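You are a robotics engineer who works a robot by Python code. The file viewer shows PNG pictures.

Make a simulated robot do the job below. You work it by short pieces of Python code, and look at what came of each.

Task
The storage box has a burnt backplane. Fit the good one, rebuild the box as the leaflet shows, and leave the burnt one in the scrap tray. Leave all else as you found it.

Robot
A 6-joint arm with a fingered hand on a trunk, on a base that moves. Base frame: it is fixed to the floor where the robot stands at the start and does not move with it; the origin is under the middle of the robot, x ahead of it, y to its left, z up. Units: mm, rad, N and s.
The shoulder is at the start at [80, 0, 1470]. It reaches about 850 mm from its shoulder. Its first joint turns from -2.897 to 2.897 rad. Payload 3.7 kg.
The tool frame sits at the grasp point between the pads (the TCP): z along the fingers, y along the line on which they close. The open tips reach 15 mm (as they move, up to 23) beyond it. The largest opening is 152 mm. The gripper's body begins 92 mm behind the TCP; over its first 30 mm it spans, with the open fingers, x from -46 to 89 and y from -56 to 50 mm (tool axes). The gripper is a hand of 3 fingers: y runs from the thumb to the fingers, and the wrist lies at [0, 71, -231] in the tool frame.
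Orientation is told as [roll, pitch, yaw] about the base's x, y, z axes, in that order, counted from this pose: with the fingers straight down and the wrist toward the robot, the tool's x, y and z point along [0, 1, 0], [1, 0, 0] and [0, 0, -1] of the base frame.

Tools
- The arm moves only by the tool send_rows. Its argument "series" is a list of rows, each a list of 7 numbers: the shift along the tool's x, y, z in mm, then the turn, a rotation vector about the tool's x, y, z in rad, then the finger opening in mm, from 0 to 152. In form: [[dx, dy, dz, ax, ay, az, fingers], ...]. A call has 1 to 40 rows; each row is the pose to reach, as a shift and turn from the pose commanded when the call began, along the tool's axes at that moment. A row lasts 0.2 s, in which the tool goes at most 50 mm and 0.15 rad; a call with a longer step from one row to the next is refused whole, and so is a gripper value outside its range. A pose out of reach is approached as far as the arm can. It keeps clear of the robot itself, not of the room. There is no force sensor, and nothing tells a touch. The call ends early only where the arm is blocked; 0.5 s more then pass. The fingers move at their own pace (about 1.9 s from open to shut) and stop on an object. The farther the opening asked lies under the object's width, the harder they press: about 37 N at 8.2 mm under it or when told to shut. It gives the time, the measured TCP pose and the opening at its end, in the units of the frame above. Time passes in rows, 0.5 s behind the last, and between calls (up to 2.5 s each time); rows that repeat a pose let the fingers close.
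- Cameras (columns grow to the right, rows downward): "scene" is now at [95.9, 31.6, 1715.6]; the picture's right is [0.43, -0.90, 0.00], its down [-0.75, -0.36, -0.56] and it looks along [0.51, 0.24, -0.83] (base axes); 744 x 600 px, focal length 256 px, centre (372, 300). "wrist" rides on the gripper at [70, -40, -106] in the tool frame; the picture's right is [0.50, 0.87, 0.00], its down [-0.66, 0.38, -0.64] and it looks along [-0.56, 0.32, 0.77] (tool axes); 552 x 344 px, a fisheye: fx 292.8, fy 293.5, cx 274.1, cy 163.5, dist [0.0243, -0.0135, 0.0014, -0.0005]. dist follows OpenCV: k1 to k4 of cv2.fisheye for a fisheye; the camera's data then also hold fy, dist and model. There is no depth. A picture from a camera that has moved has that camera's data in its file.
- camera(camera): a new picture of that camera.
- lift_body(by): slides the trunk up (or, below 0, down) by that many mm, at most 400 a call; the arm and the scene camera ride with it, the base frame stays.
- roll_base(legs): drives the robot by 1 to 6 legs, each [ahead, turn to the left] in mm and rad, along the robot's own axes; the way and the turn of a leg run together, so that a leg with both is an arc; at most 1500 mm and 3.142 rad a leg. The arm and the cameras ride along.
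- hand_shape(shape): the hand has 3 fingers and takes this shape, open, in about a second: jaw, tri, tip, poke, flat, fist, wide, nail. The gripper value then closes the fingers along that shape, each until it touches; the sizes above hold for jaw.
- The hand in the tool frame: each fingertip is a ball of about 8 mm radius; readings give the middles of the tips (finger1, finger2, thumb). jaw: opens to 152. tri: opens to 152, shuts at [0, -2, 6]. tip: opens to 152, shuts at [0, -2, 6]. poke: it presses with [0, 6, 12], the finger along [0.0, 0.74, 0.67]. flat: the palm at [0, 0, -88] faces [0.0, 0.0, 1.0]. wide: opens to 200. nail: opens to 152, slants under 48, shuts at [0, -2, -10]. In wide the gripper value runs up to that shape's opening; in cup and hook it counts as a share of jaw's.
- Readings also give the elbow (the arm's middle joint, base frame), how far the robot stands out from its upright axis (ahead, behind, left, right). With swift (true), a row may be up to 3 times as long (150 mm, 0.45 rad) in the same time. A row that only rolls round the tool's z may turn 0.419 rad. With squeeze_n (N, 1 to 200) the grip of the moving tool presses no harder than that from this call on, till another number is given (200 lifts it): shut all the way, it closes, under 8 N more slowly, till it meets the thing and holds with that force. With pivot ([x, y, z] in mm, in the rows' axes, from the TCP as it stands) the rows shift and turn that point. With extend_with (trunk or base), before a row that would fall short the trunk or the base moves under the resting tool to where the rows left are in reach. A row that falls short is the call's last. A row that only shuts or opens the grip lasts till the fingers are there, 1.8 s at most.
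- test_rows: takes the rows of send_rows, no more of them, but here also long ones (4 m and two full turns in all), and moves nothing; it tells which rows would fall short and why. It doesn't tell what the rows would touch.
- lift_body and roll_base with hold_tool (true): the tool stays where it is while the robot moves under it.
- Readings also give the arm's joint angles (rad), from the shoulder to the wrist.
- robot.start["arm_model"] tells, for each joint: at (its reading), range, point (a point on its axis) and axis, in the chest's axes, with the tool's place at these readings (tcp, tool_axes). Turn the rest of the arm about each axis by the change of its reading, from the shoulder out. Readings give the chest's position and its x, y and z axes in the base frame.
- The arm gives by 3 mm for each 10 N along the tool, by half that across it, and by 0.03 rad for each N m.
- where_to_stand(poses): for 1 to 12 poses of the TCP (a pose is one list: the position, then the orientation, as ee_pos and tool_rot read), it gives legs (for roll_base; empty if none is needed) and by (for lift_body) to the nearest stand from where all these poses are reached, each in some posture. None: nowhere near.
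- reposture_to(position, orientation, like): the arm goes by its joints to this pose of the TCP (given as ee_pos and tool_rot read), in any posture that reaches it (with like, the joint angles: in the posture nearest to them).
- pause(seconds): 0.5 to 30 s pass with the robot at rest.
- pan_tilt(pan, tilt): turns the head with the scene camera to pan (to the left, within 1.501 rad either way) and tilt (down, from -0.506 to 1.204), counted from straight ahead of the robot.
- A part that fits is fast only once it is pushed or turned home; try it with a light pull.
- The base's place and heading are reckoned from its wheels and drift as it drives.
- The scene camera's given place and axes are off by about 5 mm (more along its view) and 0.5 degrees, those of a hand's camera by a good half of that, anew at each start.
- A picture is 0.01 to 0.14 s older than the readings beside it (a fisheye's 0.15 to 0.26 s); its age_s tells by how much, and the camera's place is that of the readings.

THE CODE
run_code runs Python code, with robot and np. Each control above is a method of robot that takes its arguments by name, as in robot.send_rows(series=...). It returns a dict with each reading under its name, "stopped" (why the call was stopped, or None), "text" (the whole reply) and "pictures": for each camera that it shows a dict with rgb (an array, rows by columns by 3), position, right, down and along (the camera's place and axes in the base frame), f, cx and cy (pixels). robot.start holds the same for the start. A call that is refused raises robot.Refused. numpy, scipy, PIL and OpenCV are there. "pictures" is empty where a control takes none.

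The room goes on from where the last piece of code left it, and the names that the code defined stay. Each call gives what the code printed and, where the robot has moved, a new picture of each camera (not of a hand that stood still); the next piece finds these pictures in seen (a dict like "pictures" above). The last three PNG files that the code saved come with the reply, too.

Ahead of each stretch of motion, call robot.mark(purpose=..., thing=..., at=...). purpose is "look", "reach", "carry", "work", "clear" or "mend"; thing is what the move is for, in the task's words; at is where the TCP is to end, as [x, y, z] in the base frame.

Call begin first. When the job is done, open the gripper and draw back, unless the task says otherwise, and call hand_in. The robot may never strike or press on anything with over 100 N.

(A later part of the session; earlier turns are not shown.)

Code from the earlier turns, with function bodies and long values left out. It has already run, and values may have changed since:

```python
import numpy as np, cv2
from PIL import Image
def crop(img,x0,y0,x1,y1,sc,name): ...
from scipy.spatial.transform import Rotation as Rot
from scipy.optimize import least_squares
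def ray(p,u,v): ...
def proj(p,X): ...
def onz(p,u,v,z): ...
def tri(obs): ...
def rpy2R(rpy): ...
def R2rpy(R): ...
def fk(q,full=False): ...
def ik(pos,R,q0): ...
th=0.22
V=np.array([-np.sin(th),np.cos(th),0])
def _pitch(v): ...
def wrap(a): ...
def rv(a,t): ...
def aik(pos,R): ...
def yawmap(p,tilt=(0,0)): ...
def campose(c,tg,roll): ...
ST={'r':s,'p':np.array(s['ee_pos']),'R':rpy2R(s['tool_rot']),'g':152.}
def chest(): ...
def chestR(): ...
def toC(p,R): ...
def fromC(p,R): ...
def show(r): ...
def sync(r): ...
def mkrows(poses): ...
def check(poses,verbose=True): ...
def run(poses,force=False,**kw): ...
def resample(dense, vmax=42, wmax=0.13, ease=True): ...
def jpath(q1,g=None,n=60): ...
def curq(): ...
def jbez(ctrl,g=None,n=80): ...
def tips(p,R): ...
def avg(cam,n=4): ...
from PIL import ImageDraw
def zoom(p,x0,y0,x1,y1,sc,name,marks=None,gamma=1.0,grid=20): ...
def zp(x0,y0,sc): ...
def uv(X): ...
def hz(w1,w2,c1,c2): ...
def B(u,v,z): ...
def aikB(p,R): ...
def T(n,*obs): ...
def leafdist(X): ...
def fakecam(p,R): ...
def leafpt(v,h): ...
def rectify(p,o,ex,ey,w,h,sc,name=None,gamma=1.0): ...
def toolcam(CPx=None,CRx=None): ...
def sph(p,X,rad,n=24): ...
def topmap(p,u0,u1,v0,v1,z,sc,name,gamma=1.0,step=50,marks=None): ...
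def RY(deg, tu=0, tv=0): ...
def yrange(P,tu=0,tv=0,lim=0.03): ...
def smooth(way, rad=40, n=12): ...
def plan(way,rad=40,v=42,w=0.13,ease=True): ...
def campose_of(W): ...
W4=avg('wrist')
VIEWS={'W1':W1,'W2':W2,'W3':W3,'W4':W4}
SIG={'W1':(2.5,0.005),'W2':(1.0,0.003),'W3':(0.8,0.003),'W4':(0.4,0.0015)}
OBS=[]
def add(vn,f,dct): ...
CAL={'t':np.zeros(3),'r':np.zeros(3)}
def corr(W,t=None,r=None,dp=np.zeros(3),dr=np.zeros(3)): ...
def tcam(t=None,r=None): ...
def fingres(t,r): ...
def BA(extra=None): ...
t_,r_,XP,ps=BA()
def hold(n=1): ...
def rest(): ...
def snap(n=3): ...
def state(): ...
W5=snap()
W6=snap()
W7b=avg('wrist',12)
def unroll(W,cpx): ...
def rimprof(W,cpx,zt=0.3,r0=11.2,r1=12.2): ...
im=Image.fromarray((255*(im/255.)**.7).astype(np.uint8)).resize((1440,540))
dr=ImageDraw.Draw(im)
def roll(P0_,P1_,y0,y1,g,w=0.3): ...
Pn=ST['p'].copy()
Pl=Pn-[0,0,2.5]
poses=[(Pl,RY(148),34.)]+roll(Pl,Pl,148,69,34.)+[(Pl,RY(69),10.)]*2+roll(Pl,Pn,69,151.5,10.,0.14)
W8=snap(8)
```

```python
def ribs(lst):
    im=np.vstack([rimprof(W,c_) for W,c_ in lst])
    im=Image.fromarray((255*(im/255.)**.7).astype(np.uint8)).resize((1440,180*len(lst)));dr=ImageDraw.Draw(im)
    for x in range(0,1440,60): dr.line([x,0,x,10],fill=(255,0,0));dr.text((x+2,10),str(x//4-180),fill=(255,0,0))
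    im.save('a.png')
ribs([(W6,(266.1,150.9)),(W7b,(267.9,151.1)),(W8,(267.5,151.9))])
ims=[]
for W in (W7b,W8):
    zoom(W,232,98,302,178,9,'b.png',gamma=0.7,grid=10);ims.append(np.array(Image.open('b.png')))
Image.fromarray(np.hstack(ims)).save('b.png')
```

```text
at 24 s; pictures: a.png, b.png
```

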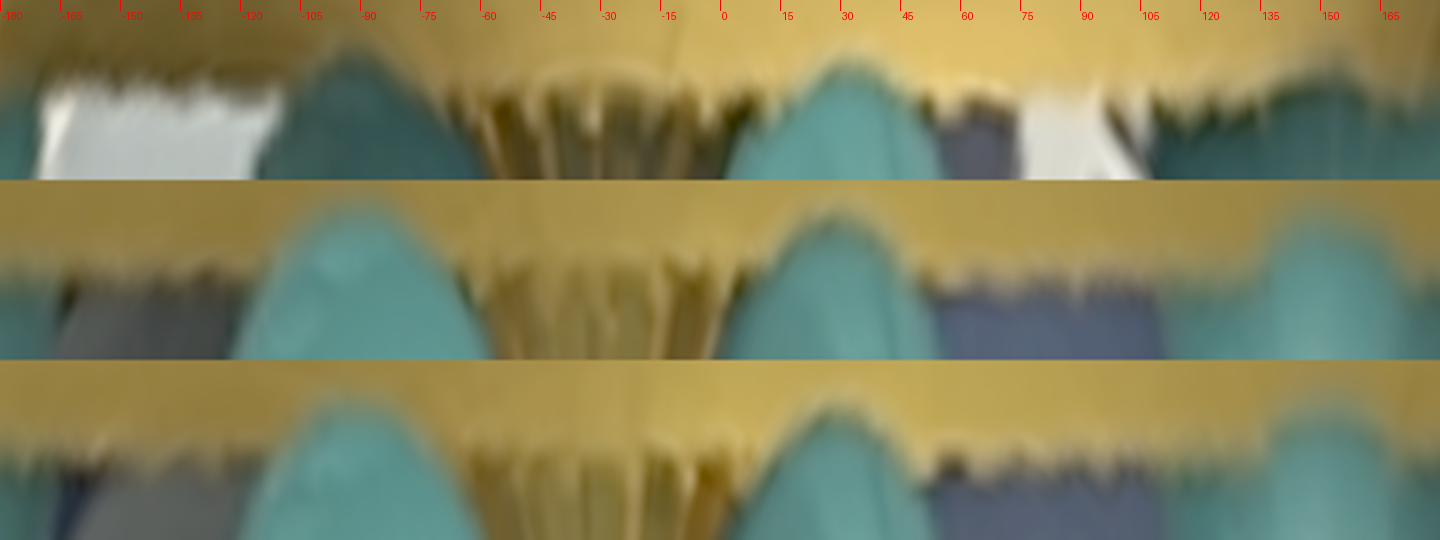

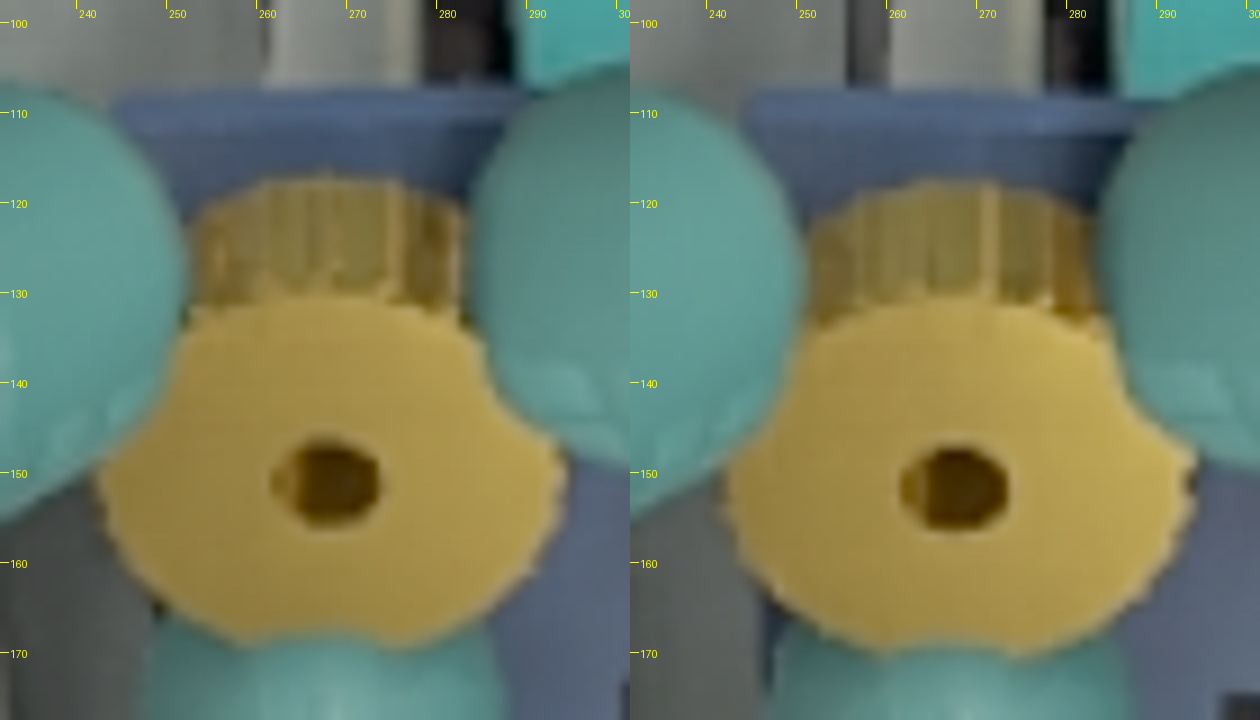

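```python
def famrange(pc,Rt=np.eye(3),lim=0.025):
    ok=[]
    for y in range(-180,181,2):
        so=aik(pc,rpy2R([0,0,np.radians(y)])@Rt)
        if so and so[0][1]>lim: ok.append(y)
    out=[]
    for y in ok:
        if out and y-out[-1][1]==2: out[-1][1]=y
        else: out.append([y,y])
    return out
for z in (-410,-420):
  for rr in (400,450,490,510,530,550):
    print(z,rr,[ (tl,famrange(np.array([80.+rr,0,z]),Rot.from_euler('x',np.radians(tl)).as_matrix())) for tl in (0,-6,-10)])
```

```text
-410 400 [(0, [[-168, -108], [108, 168]]), (-6, [[-168, -112], [112, 168]]), (-10, [[-168, -114], [114, 168]])]
-410 450 [(0, [[-170, -98], [98, 170]]), (-6, [[-168, -100], [100, 168]]), (-10, [[-168, -102], [102, 168]])]
-410 490 [(0, [[-170, -88], [88, 170]]), (-6, [[-170, -88], [88, 170]]), (-10, [[-168, -88], [88, 168]])]
-410 510 [(0, [[-170, -80], [80, 170]]), (-6, [[-170, -82], [82, 170]]), (-10, [[-170, -82], [82, 170]])]
-410 530 [(0, [[-170, -66], [-50, -48], [48, 50], [66, 170]]), (-6, [[-170, -70], [70, 170]]), (-10, [[-170, -72], [72, 170]])]
-410 550 [(0, [[-170, -70], [70, 170]]), (-6, [[-170, -50], [50, 170]]), (-10, [[-170, -52], [52, 170]])]
-420 400 [(0, [[-168, -104], [104, 168]]), (-6, [[-168, -108], [108, 168]]), (-10, [[-168, -110], [110, 168]])]
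-420 450 [(0, [[-170, -94], [94, 170]]), (-6, [[-168, -96], [96, 168]]), (-10, [[-168, -98], [98, 168]])]
-420 490 [(0, [[-170, -84], [84, 170]]), (-6, [[-170, -86], [86, 170]]), (-10, [[-170, -86], [86, 170]])]
-420 510 [(0, [[-170, -76], [76, 170]]), (-6, [[-170, -78], [78, 170]]), (-10, [[-170, -78], [78, 170]])]
-420 530 [(0, [[-170, -52], [52, 170]]), (-6, [[-170, -66], [66, 170]]), (-10, [[-170, -66], [66, 170]])]
-420 550 [(0, [[-170, -72], [72, 170]]), (-6, [[-170, -54], [54, 170]]), (-10, [[-170, -30], [-22, 22], [30, 170]])]
at 24 s; pictures: none, as the robot has not moved
```

```python
def stroke(Pl,Pn,ya,yb,ycur,sq=15):
    poses=[(Pl,RY(ycur),32.)]+roll(Pl,Pl,ycur,ya,32.)+[(Pl,RY(ya),10.)]+roll(Pl,Pn,ya,yb,10.,0.22)
    assert check(poses,False)
    r=robot.send_rows(series=mkrows(poses),squeeze_n=sq);ST['r']=r;assert not r['stopped'],r['text']
    ST['p'],ST['R'],ST['g']=poses[-1][0].copy(),poses[-1][1],poses[-1][2]
    print(r['t'],uv(np.array(r['ee_pos'])),'dz',round(r['ee_pos'][2]-Pn[2],1),'yaw err',round(wrap(r['tool_rot'][2]-th-np.radians(yb)),3),r['finger_gap'])
    return r
NST=2
for k in range(3):
    Pl=Pl+[0,0,0.4];Pn=Pn+[0,0,0.4]
    r=stroke(Pl,Pn,69,151.5,151.5);NST+=1
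    if r['ee_pos'][2]-Pn[2]>-3.5: break
rest();state();W9=snap(6)
ims=[]
for W in (W8,W9):
    zoom(W,232,98,302,178,9,'b.png',gamma=0.7,grid=10);ims.append(np.array(Image.open('b.png')))
Image.fromarray(np.hstack(ims)).save('b.png')
```

```text
28.8 [ 760.1 -210.9 1057.9] dz -6.5 yaw err 0.001 24.2
33.1 [ 760.6 -209.7 1060.3] dz -4.5 yaw err 0.003 22.9
37.5 [ 759.5 -210.3 1061.5] dz -3.7 yaw err 0.002 23.1
tcp [ 759.5 -210.3 1061.5] cmd [ 758.7 -210.5 1065.2] rot err [-0.011  0.006  0.002] gap 23.1 [[16.6, 8.0, 3.7], [-14.3, 9.5, 5.2], [-0.4, -17.1, 5.4]]
at 38 s; pictures: scene, wrist, b.png
```

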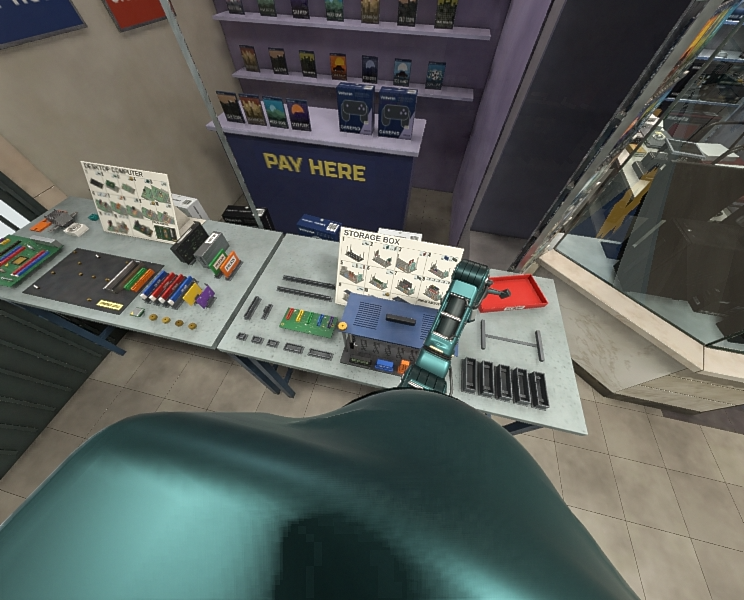

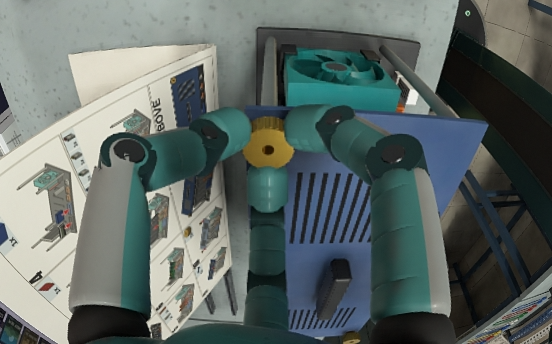

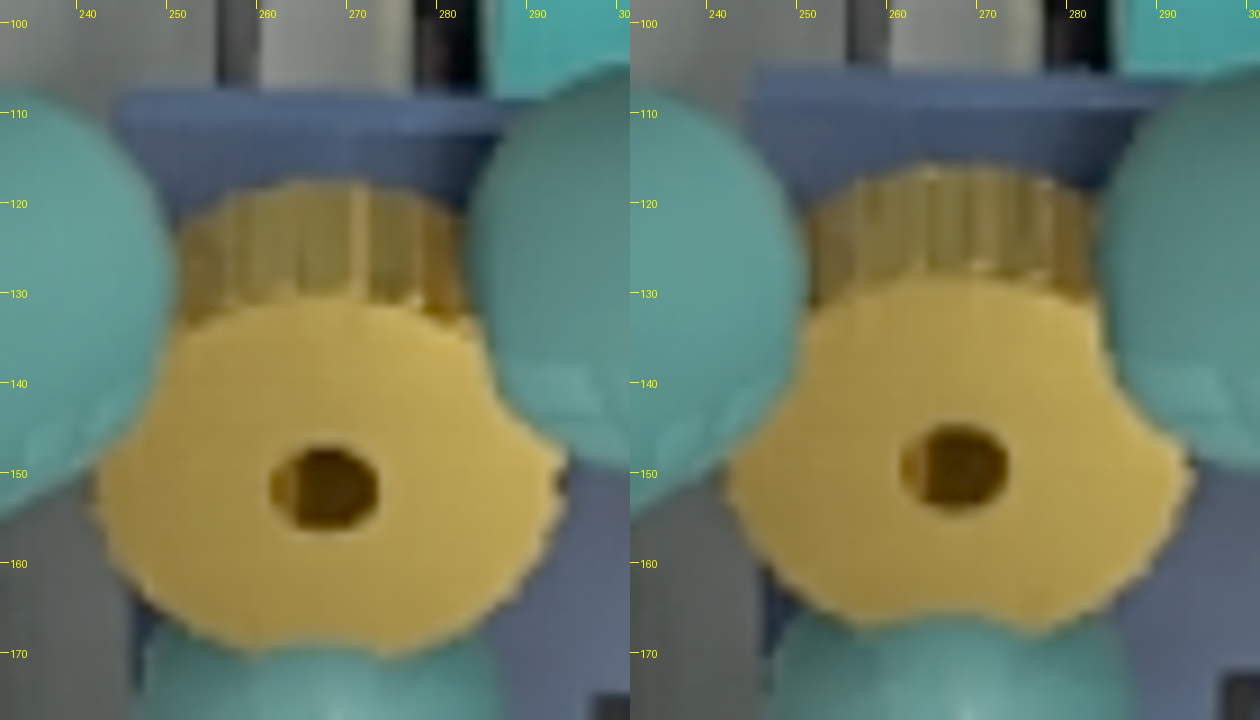

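```python
def pm(W,names): return proj(corr(W),[XP[n] for n in names])
vn=[n for n in XP if n[0]=='v']
zoom(W5,320,0,552,180,5,'a.png',gamma=0.8,marks=pm(W5,vn))
zoom(W9,230,90,420,344,5,'b.png',gamma=0.8,marks=pm(W9,vn+['nutFL','nutBR']))
```

```text
at 38 s; pictures: a.png, b.png
```

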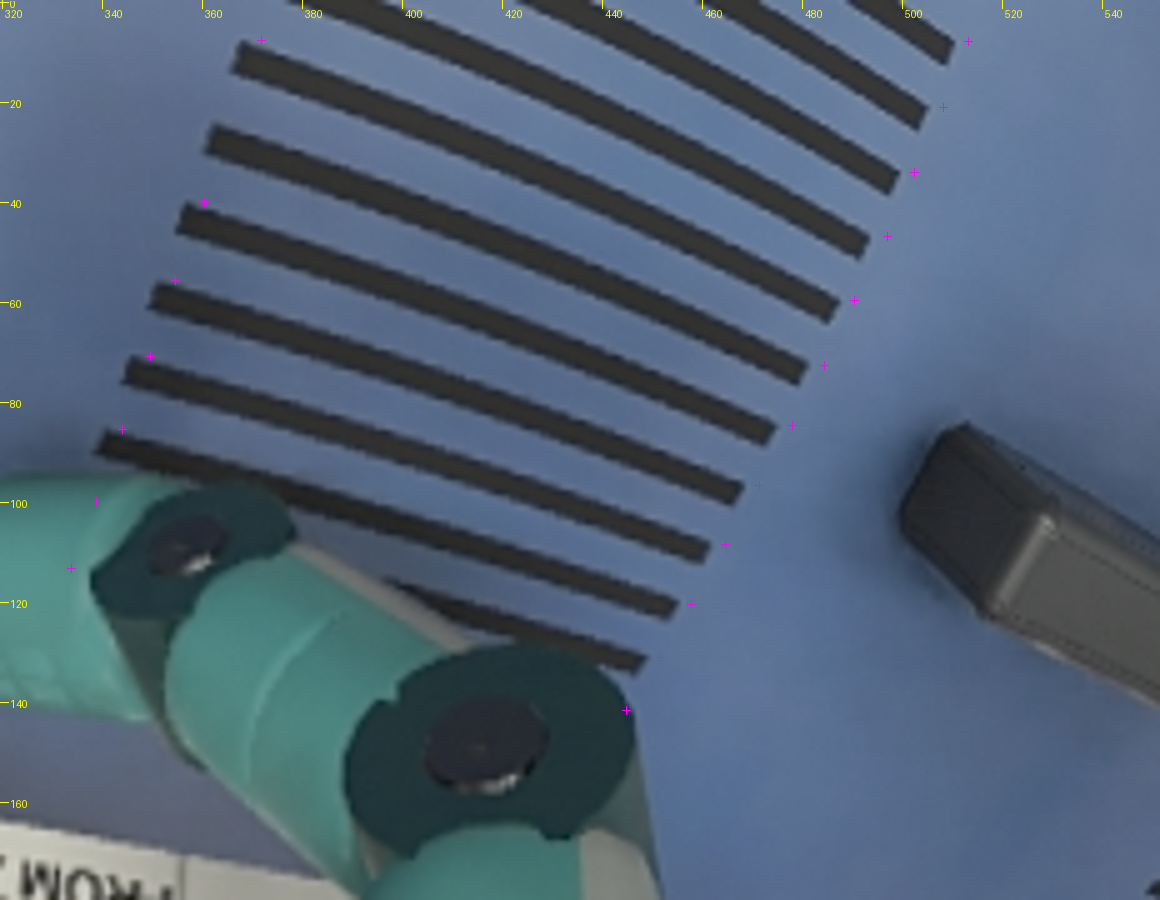

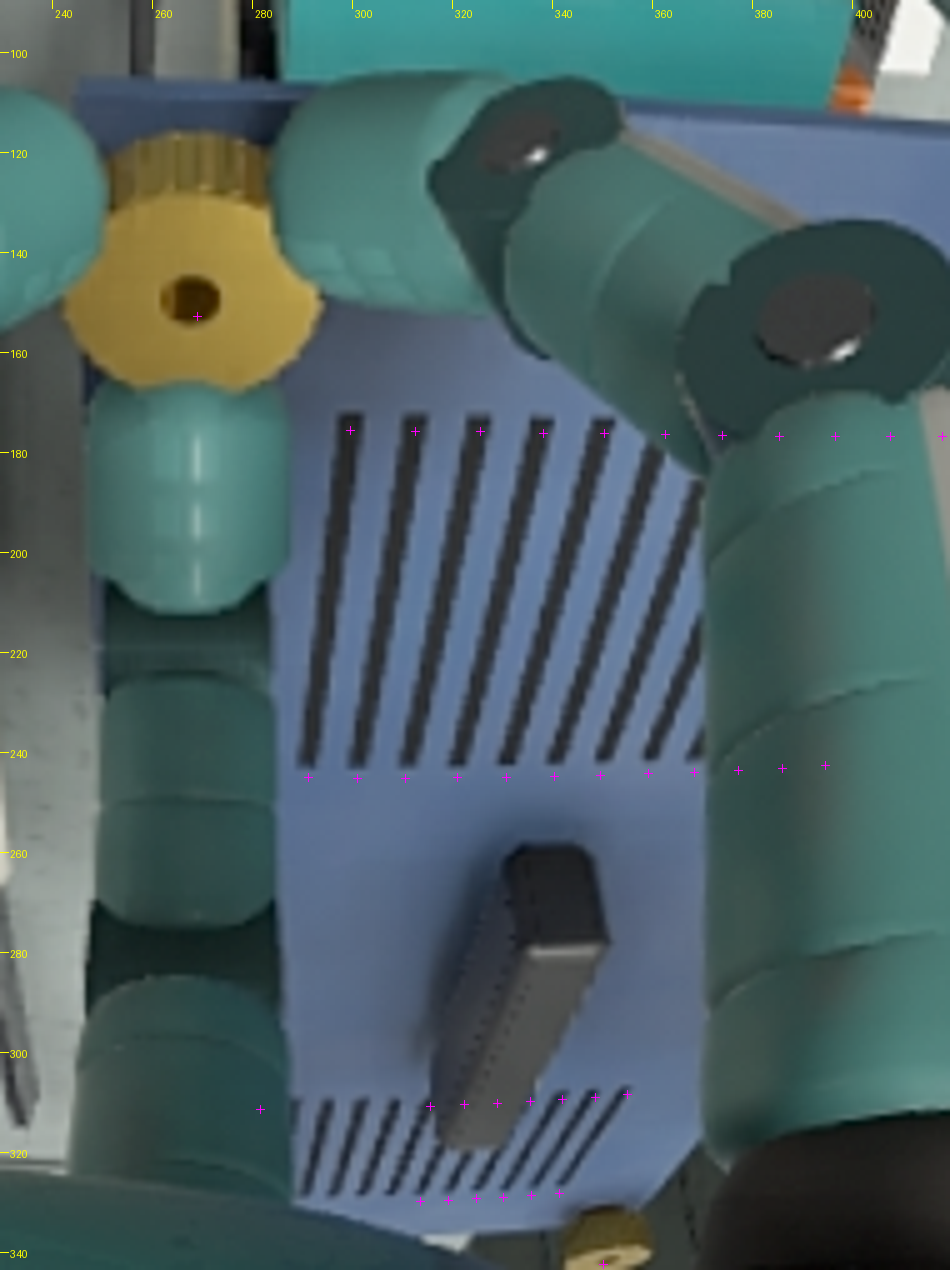

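```python
VIEWS.update(W5=W5,W9=W9);SIG.update(W5=(0.4,0.0015),W9=(0.4,0.0015))
f5=zp(320,0,5);f9=zp(230,90,5)
add('W5',f5,{**{f'vRR{i+2}':x for i,x in enumerate([(99,441),(126,369),(153,294),(180,218),(208,138),(235,56)])},
  **{f'vRL{i+1}':x for i,x in enumerate([(644,666),(675,610),(708,553),(741,495),(772,436),(804,375),(835,312),(866,249),(896,184),(924,119),(951,53)])}})
OBS.append(('W5','nutBR',265.7,153.3))
add('W9',f9,{**{f'vRR{i}':x for i,x in enumerate([(351,413),(416,414),(481,416),(543,417),(604,419)])},
  **{f'vRL{i}':x for i,x in enumerate([(307,768),(357,768),(407,768),(456,767),(505,766),(554,765),(602,763),(649,761)])},'vLR11':(628,1088),'vLL11':(560,1186),'nutFL':(607,1260)})
OBS.append(('W9','nutBR9',267.6,149.6))
def ex(t,r,X): return list((X['nutBR9'][:2]-X['nutBR'][:2])/0.1)
t_,r_,XP,ps=BA(ex)
for n in ('nutBR','nutBR9','nutFL','vRR0','vRR11','vLL11','vLR0'): print(n,uv(XP[n]))
for o in OBS:
    e=proj(corr(VIEWS[o[0]],t_,r_,*ps[o[0]]),XP[o[1]])[0]-o[2:]
    if np.abs(e).max()>0.7: print(o[0],o[1],e.round(1))
```

```text
t [ 4.211 -3.148 -1.479] +- [0.442 1.038 1.441] r [-0.    -0.004 -0.001] zlid 1041.6 +- 1.3 rms 0.65 fing [ 0.2 -6.1 -0.2  1.2 -0.6  0.4]
W1 [-0.7 -0.1 -0. ] [ 0.     0.004 -0.002]
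W2 [-2.2  0.2  0.8] [-0.     0.002  0.   ]
W3 [ 0.1 -0.4 -0.3] [-0.002 -0.001 -0.001]
W4 [ 1.6 -0.7 -0.4] [-0.001 -0.001 -0.   ]
W5 [-0.7  0.1  0.1] [-0. -0.  0.]
W9 [0.1 0.7 0.2] [ 0.  0. -0.]
nutBR [ 758.6 -211.6 1056.4]
nutBR9 [ 758.7 -211.6 1057. ]
nutFL [ 642.1  112.2 1055.9]
vRR0 [ 740.5 -184.3 1041.6]
vRR11 [ 657.9 -184.  1041.6]
vLL11 [ 659.5   84.9 1041.6]
vLR0 [ 741.7   15.4 1041.6]
W1 vRR0 [-0.  -1.4]
at 38 s; pictures: none, as the robot has not moved
```

```python
CAL['t'],CAL['r']=t_,r_
from scipy.ndimage import map_coordinates,gaussian_filter
def gray(W,sg=0.8): return gaussian_filter(W['rgb'].astype(float).mean(2),sg)
def samp(G,cam,X):
    m=proj(cam,X);return map_coordinates(G,[m[:,1],m[:,0]],order=3,mode='nearest',prefilter=False)
def onzs(cam,px,z): return np.array([onz(cam,u,v,z) for u,v in px])
def nrm(x): return (x-x.mean())/x.std()
def align(Wr,camr,W,regs):
    Gr,G=gray(Wr),gray(W);Xs=[onzs(camr,px,z) for px,z in regs];ref=[nrm(samp(Gr,camr,X)) for X in Xs]
    def f(x):
        c_=corr(W,dp=x[:3],dr=x[3:]/300);return np.r_[np.concatenate([nrm(samp(G,c_,X))-r0 for X,r0 in zip(Xs,ref)]),x[:3]/2*.3,x[3:]/1*.3]
    so=least_squares(f,np.zeros(6),diff_step=None,x_scale=1);return corr(W,dp=so.x[:3],dr=so.x[3:]/300),so
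def box(x0,y0,x1,y1,st=1): return [(u,v) for u in range(x0,x1,st) for v in range(y0,y1,st)]
cr=corr(W9,dp=ps['W9'][0],dr=ps['W9'][1]);zl=1041.6
regs=[(box(294,168,345,248,2),zl),(box(250,103,280,112),zl),(box(380,106,470,122,2),zl),(box(338,303,362,330),zl)]
Xn=onzs(cr,box(257,141,279,159)+box(256,125,280,134)+box(241,150,246,160)+box(290,148,297,158),1057.0);refn=nrm(samp(gray(W9),cr,Xn))
for nm,W in (('W7',W7b),('W8',W8)):
    c_,so=align(W9,cr,W,regs);G=gray(W)
    s2=least_squares(lambda x:nrm(samp(G,c_,Xn+[0,0,x[0]]))-refn,[0.]);print(nm,so.x.round(2),round(np.sqrt(np.mean(so.fun**2)),2),'nut dz vs W9',s2.x)
```

```text
W7 [ 0.53  2.68 -1.12 -1.79  0.17  3.86] 0.63 nut dz vs W9 [0.339]
W8 [-0.73  0.4  -0.13  0.16  0.48  0.75] 0.13 nut dz vs W9 [-0.518]
at 38 s; pictures: none, as the robot has not moved
```

```python
def holepx(W,c0=(267,151),rad=11):
    g=W['rgb'].astype(float)[...,:2].mean(2);x0,y0=c0
    sub=g[y0-rad:y0+rad+1,x0-rad-2:x0+rad+3];top=np.median(sub);w=np.clip((top*0.8-sub)/(top*0.25),0,1)
    yy,xx=np.mgrid[y0-rad:y0+rad+1,x0-rad-2:x0+rad+3];w*=((yy-y0)**2+(xx-x0)**2<=(rad)**2)
    return (w*xx).sum()/w.sum(),(w*yy).sum()/w.sum()
def nutrise(W):
    hx,hy=holepx(W);im=W['rgb'].astype(float)[98:116,263:274].mean(1);bl=im[:,2]-im[:,0];g=np.diff(im[:,0]);i=np.argmin(g);i=int(np.clip(i,1,len(g)-2))
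    e=98.5+(g[i-1]*(i-1)+g[i]*i+g[i+1]*(i+1))/g[i-1:i+2].sum()
    c_=corr(W);E=onz(c_,268,e,1039.);dV=(E@V)
    d_=ray(c_,hx,hy);return dV,hx,hy,e,c_,d_
dV0=None
def nutz(W):
    global dV0
    dV,hx,hy,e,c_,d_=nutrise(W)
    if dV0 is None: dV0=onz(c_,hx,hy,1057.)@V-dV
    tt=(dV+dV0-c_['position']@V)/(d_@V);return round(c_['position'][2]+tt*d_[2],2),round(hy,1),round(e,1)
print([nutz(W) for W in (W9,W8,W7b)])
Pl=np.r_[Pl[:2],1061.0];Pn=Pl+[0,0,2.5]
for k in range(4):
    r=stroke(Pl,Pn,69,151.5,151.5);NST+=1
    Wk=robot.camera(camera='wrist')['pictures']['wrist'];z=nutz(Wk);print(NST,z)
    if z[0]>1058.8+0.15*k: break
W10=snap(4)
ims=[]
for W in (W9,W10):
    zoom(W,232,98,302,178,9,'b.png',gamma=0.7,grid=10);ims.append(np.array(Image.open('b.png')))
Image.fromarray(np.hstack(ims)).save('b.png')
```

```text
[(np.float64(1057.0), np.float64(149.5), np.float64(105.4)), (np.float64(1056.83), np.float64(151.9), np.float64(107.5)), (np.float64(1056.47), np.float64(151.2), np.float64(107.3))]
42.3 [ 760.1 -209.7 1059.2] dz -4.3 yaw err 0.004 22.6
6 (np.float64(1057.66), np.float64(151.5), np.float64(105.9))
46.6 [ 758.6 -210.  1059.6] dz -3.9 yaw err 0.003 24.5
7 (np.float64(1057.71), np.float64(152.0), np.float64(106.6))
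50.9 [ 759.  -210.2 1060. ] dz -3.5 yaw err 0.003 24.0
8 (np.float64(1057.97), np.float64(151.9), np.float64(105.9))
55.1 [ 760.6 -209.3 1058.1] dz -5.4 yaw err 0.002 19.2
9 (np.float64(1057.74), np.float64(151.7), np.float64(105.7))
at 55 s; pictures: scene, wrist, b.png
```

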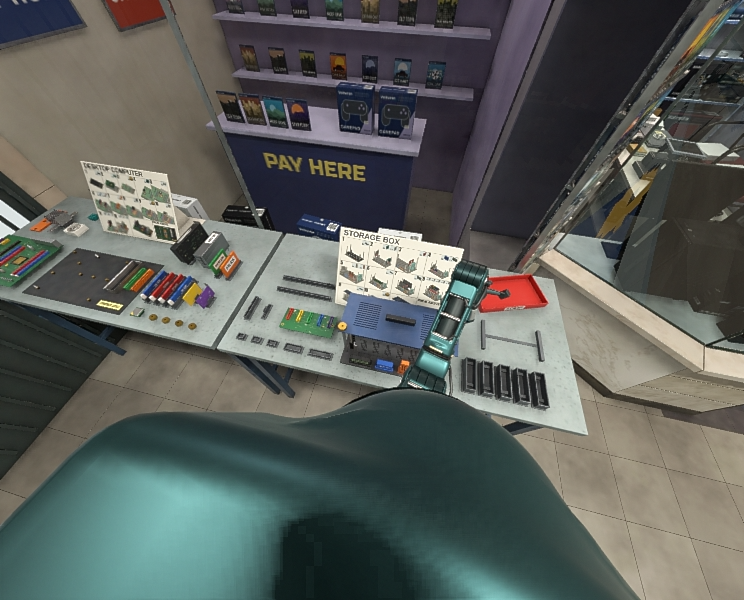

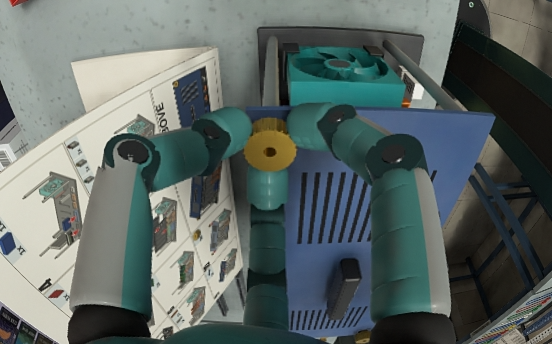

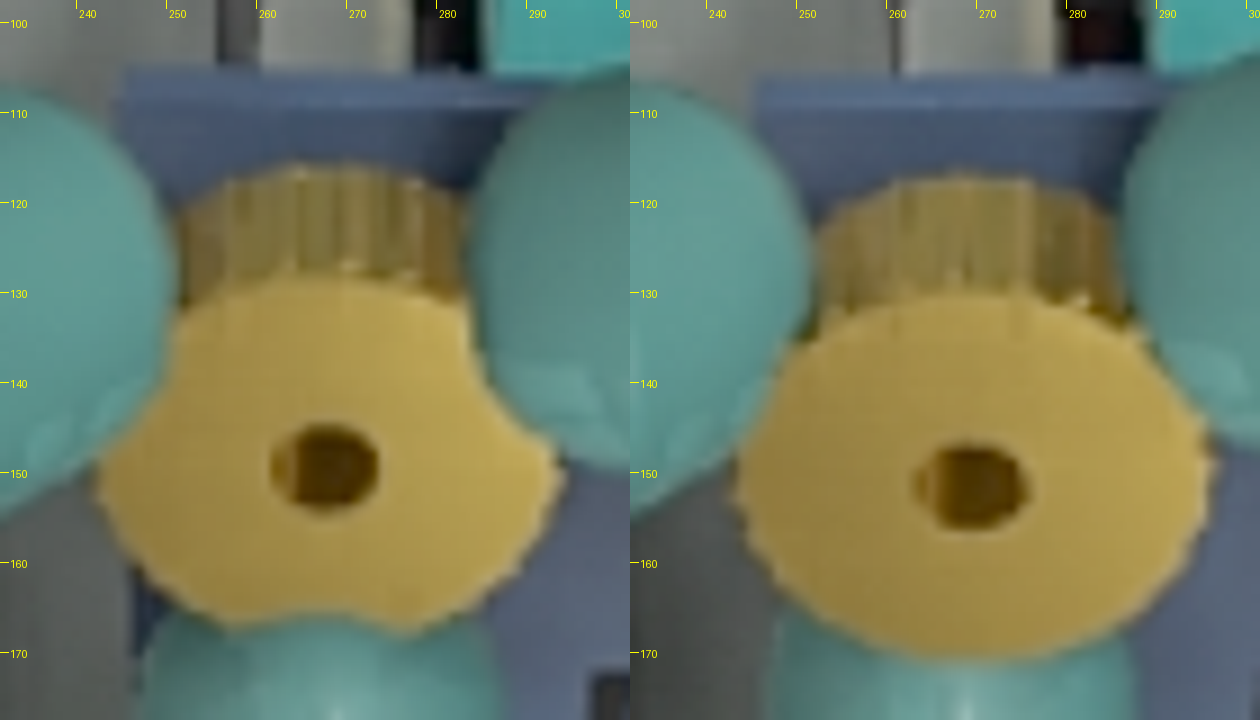

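```python
run([(Pn+[0,0,2],RY(151.5),10.),(Pn+[0,0,4.5],RY(151.5),10.)],squeeze_n=15);rest();state();W11=snap();print(nutz(W11))
zoom(W11,202,88,332,198,8,'b.png',gamma=0.7,grid=10)
```

```text
rows 2 margin 0.049 max dq 0.03 bad [] q end [ 0.05  0.47  0.    1.7  -0.15 -1.48 -2.95]
{'stopped': None, 't': 55.7, 'ee_pos': [788.3, -39.9, 1059.6], 'tool_rot': [0.009, -0.005, 2.865], 'finger_gap': 19.1, 'joint angles': [0.038, 0.463, 0.0, 1.674, -0.157, -1.457, -2.946], 'robot x, y, heading': [216.9, -1.5, -0.003], 'chest position': [219.4, -1.0, 1469.9]}
meas-cmd [ 2.  -0.  -8.4] [-0.007  0.007  0.001]
tcp [ 760.6 -211.1 1059.7] cmd [ 758.7 -210.5 1068. ] rot err [-0.007  0.007  0.001] gap 19.1 [[17.1, 11.1, 6.5], [-13.6, 8.0, 6.4], [-0.6, -17.4, 6.0]]
(np.float64(1057.65), np.float64(151.1), np.float64(105.4))
at 56 s; pictures: scene, wrist, b.png
```

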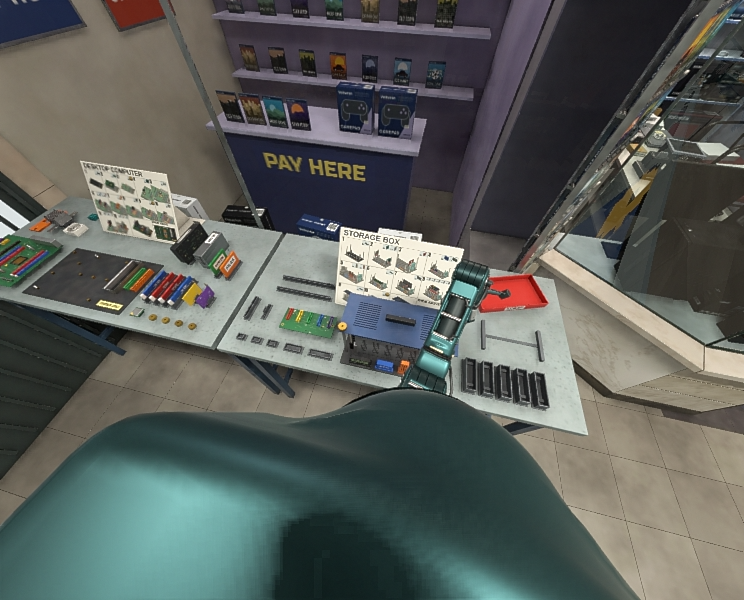

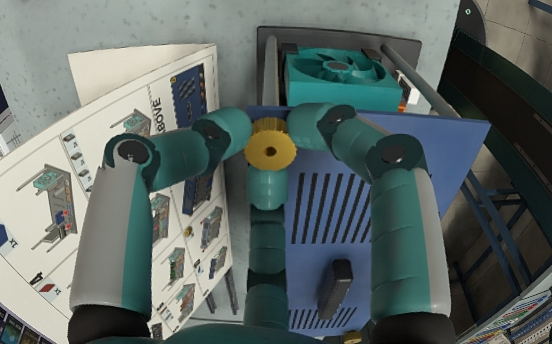

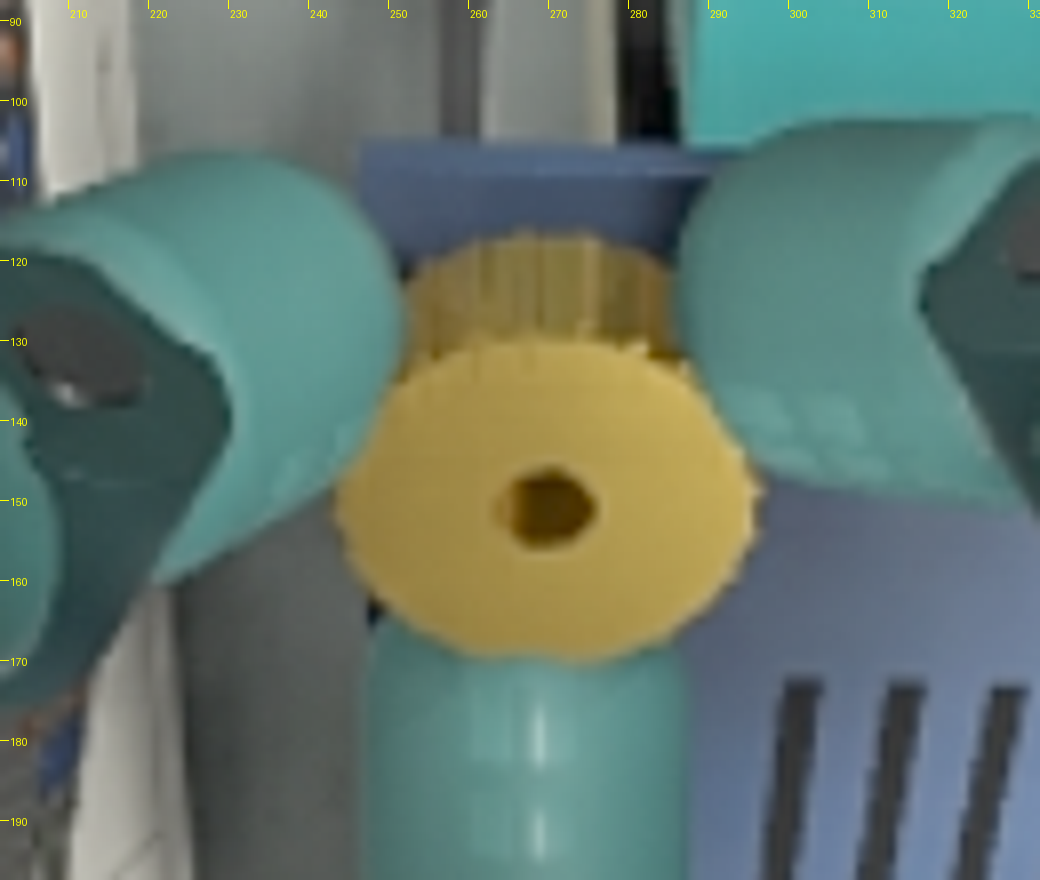

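```python
zn=1057.8
for k in range(6):
    Pl=np.r_[Pl[:2],zn+2.7];Pn=Pl+[0,0,3.5]
    r=stroke(Pl,Pn,69,151.5,151.5,sq=18);NST+=1
    Wk=robot.camera(camera='wrist')['pictures']['wrist'];z=nutz(Wk);print(NST,z)
    if z[0]>zn+1.3: break
    zn=0.5*(zn+0.18)+0.5*z[0]
W12=snap(4)
zoom(W12,202,88,332,198,8,'b.png',gamma=0.7,grid=10)
```

```text
60.7 [ 759.5 -210.1 1057.9] dz -6.1 yaw err 0.004 24.0
10 (np.float64(1058.05), np.float64(154.0), np.float64(107.5))
65.3 [ 759.6 -209.9 1058.2] dz -6.0 yaw err 0.001 23.7
11 (np.float64(1058.01), np.float64(153.7), np.float64(107.1))
69.7 [ 759.5 -209.7 1059.6] dz -4.7 yaw err 0.001 24.2
12 (np.float64(1058.07), np.float64(153.3), np.float64(107.0))
74.2 [ 759.1 -209.5 1059.3] dz -5.1 yaw err 0.003 23.7
13 (np.float64(1058.97), np.float64(153.2), np.float64(106.4))
78.6 [ 760.6 -209.9 1059.6] dz -5.3 yaw err 0.004 24.7
14 (np.float64(1058.99), np.float64(152.9), np.float64(105.7))
82.9 [ 759.8 -210.2 1060.9] dz -4.2 yaw err 0.004 22.9
15 (np.float64(1059.09), np.float64(153.4), np.float64(105.9))
at 83 s; pictures: scene, wrist, b.png
```

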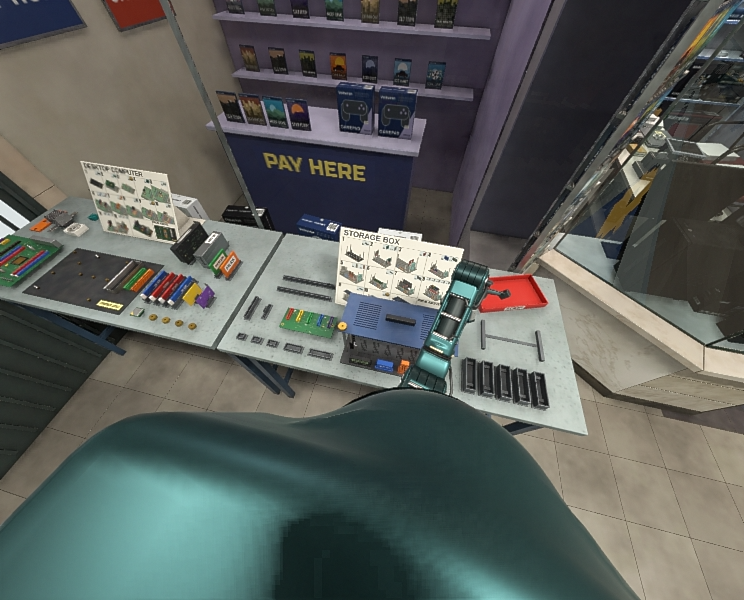

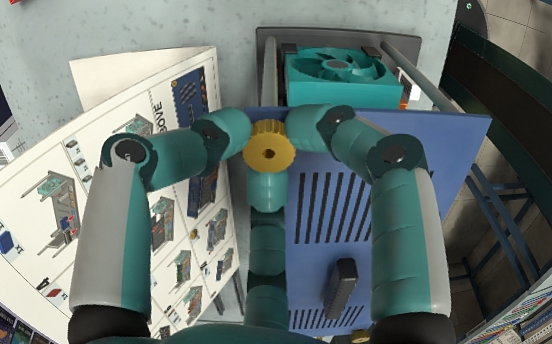

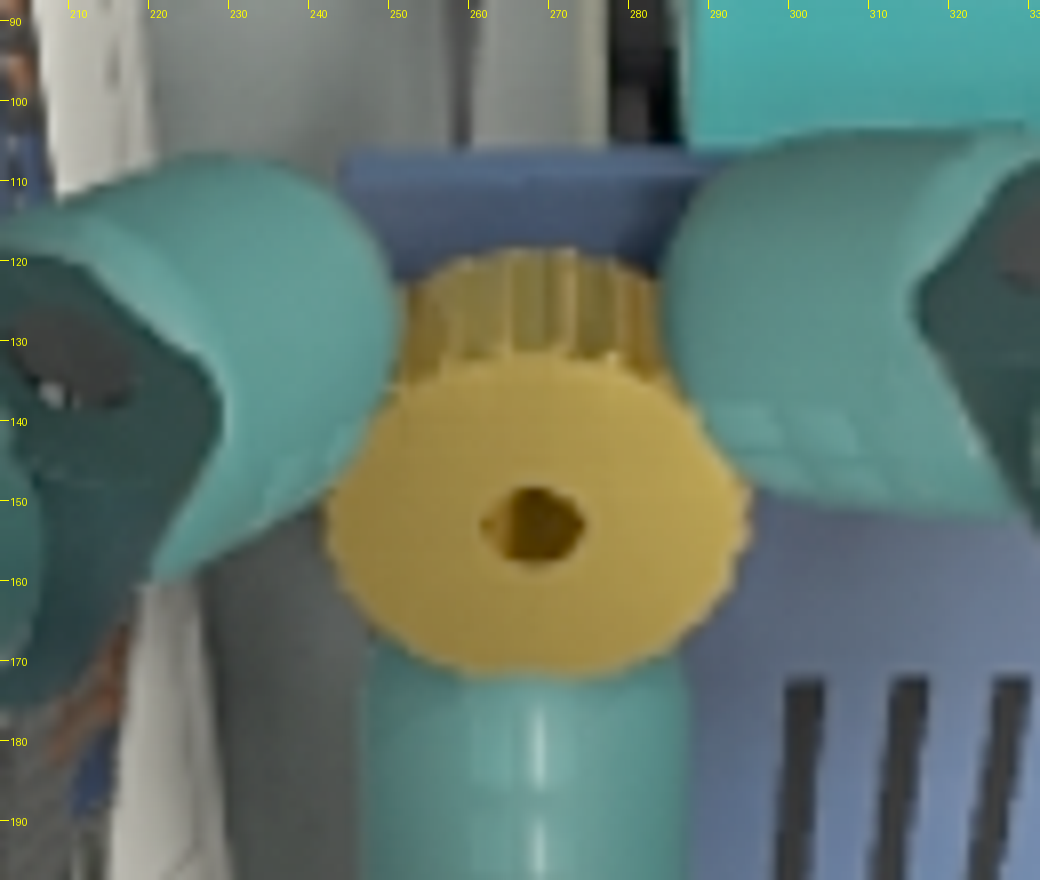

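```python
zn=1059.1
for k in range(8):
    Pl=np.r_[Pl[:2],zn+2.7];Pn=Pl+[0,0,4]
    r=stroke(Pl,Pn,69,151.5,151.5,sq=18);NST+=1
    Wk=robot.camera(camera='wrist')['pictures']['wrist'];z=nutz(Wk);print(NST,z)
    if z[0]>zn+1.2: break
    zn=0.7*(zn+0.18)+0.3*z[0]
W12=snap(4)
zoom(W12,202,88,332,198,8,'b.png',gamma=0.7,grid=10)
```

```text
87.2 [ 760.7 -209.9 1060.4] dz -5.4 yaw err 0.004 22.8
16 (np.float64(1059.15), np.float64(153.5), np.float64(106.5))
91.3 [ 760.9 -209.3 1060. ] dz -5.9 yaw err 0.002 15.8
17 (np.float64(1059.27), np.float64(152.1), np.float64(104.8))
96.3 [ 759.2 -211.4 1063.4] dz -2.7 yaw err -0.004 24.6
18 (np.float64(1062.51), np.float64(154.5), np.float64(104.3))
at 96 s; pictures: scene, wrist, b.png
```

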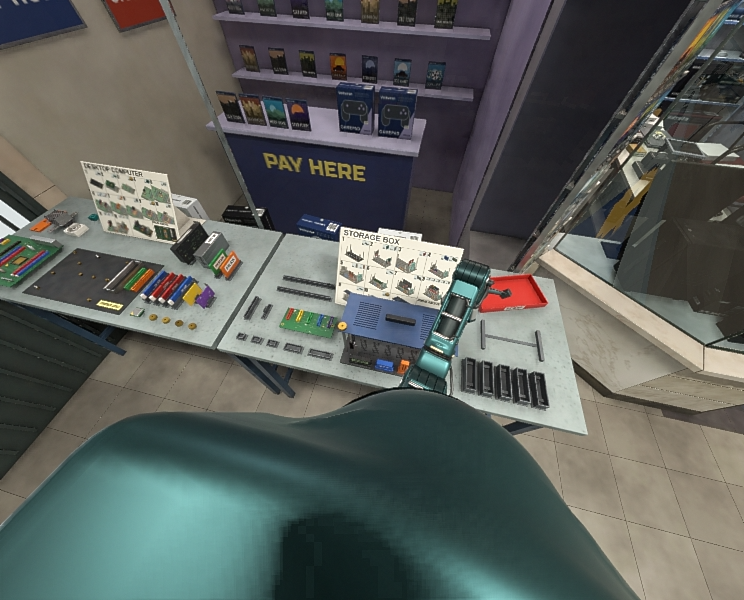

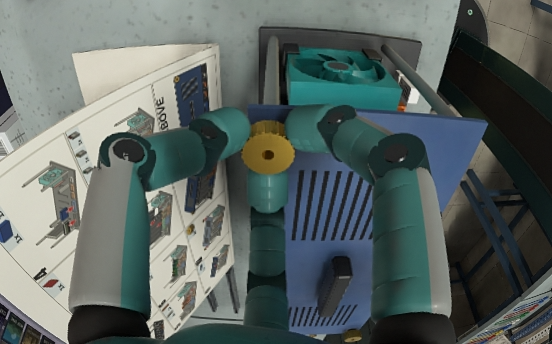

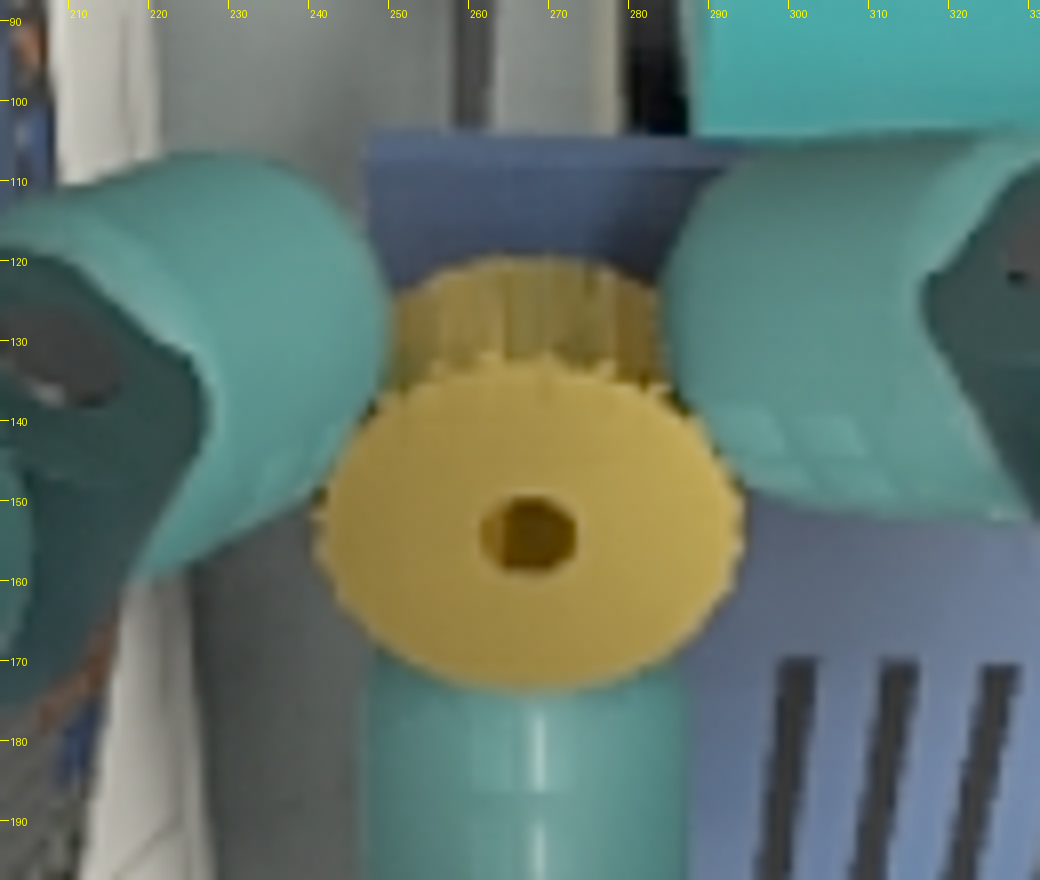

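```python
STUD={'BR':dict(cmd=Pl[:2].copy(),z_free=1059.4)}
robot.mark(purpose='carry',thing='rear right lid nut',at=[float(x) for x in B(765,-395,880)])
run(plan([(ST['p']+[0,0,26],RY(148),10.)],v=10),squeeze_n=12);rest();state();W13=snap()
zoom(W13,202,40,332,198,7,'b.png',gamma=0.7,grid=10)
zoom(W5,0,0,260,240,5,'a.png',gamma=0.8)
zoom(W4,0,0,260,240,5,'c.png',gamma=0.8)
```

```text
rows 5 margin 0.058 max dq 0.03 bad [] q end [ 0.03  0.5   0.    1.74 -0.19 -1.57 -2.91]
{'stopped': None, 't': 98.4, 'ee_pos': [787.7, -40.5, 1089.6], 'tool_rot': [0.009, -0.002, 2.802], 'finger_gap': 24.2, 'joint angles': [0.031, 0.508, 0.0, 1.716, -0.199, -1.553, -2.906], 'robot x, y, heading': [216.9, -1.5, -0.003], 'chest position': [218.2, -0.8, 1469.2]}
meas-cmd [ 1.4 -0.6 -2.5] [-0.008  0.005 -0.001]
tcp [ 760.1 -211.5 1089.4] cmd [ 758.7 -210.5 1092.1] rot err [-0.008  0.005 -0.001] gap 24.5 [[15.3, 8.7, 5.3], [-15.7, 8.9, 4.6], [0.1, -17.7, 5.1]]
at 99 s; pictures: scene, wrist, b.png, a.png, c.png
```

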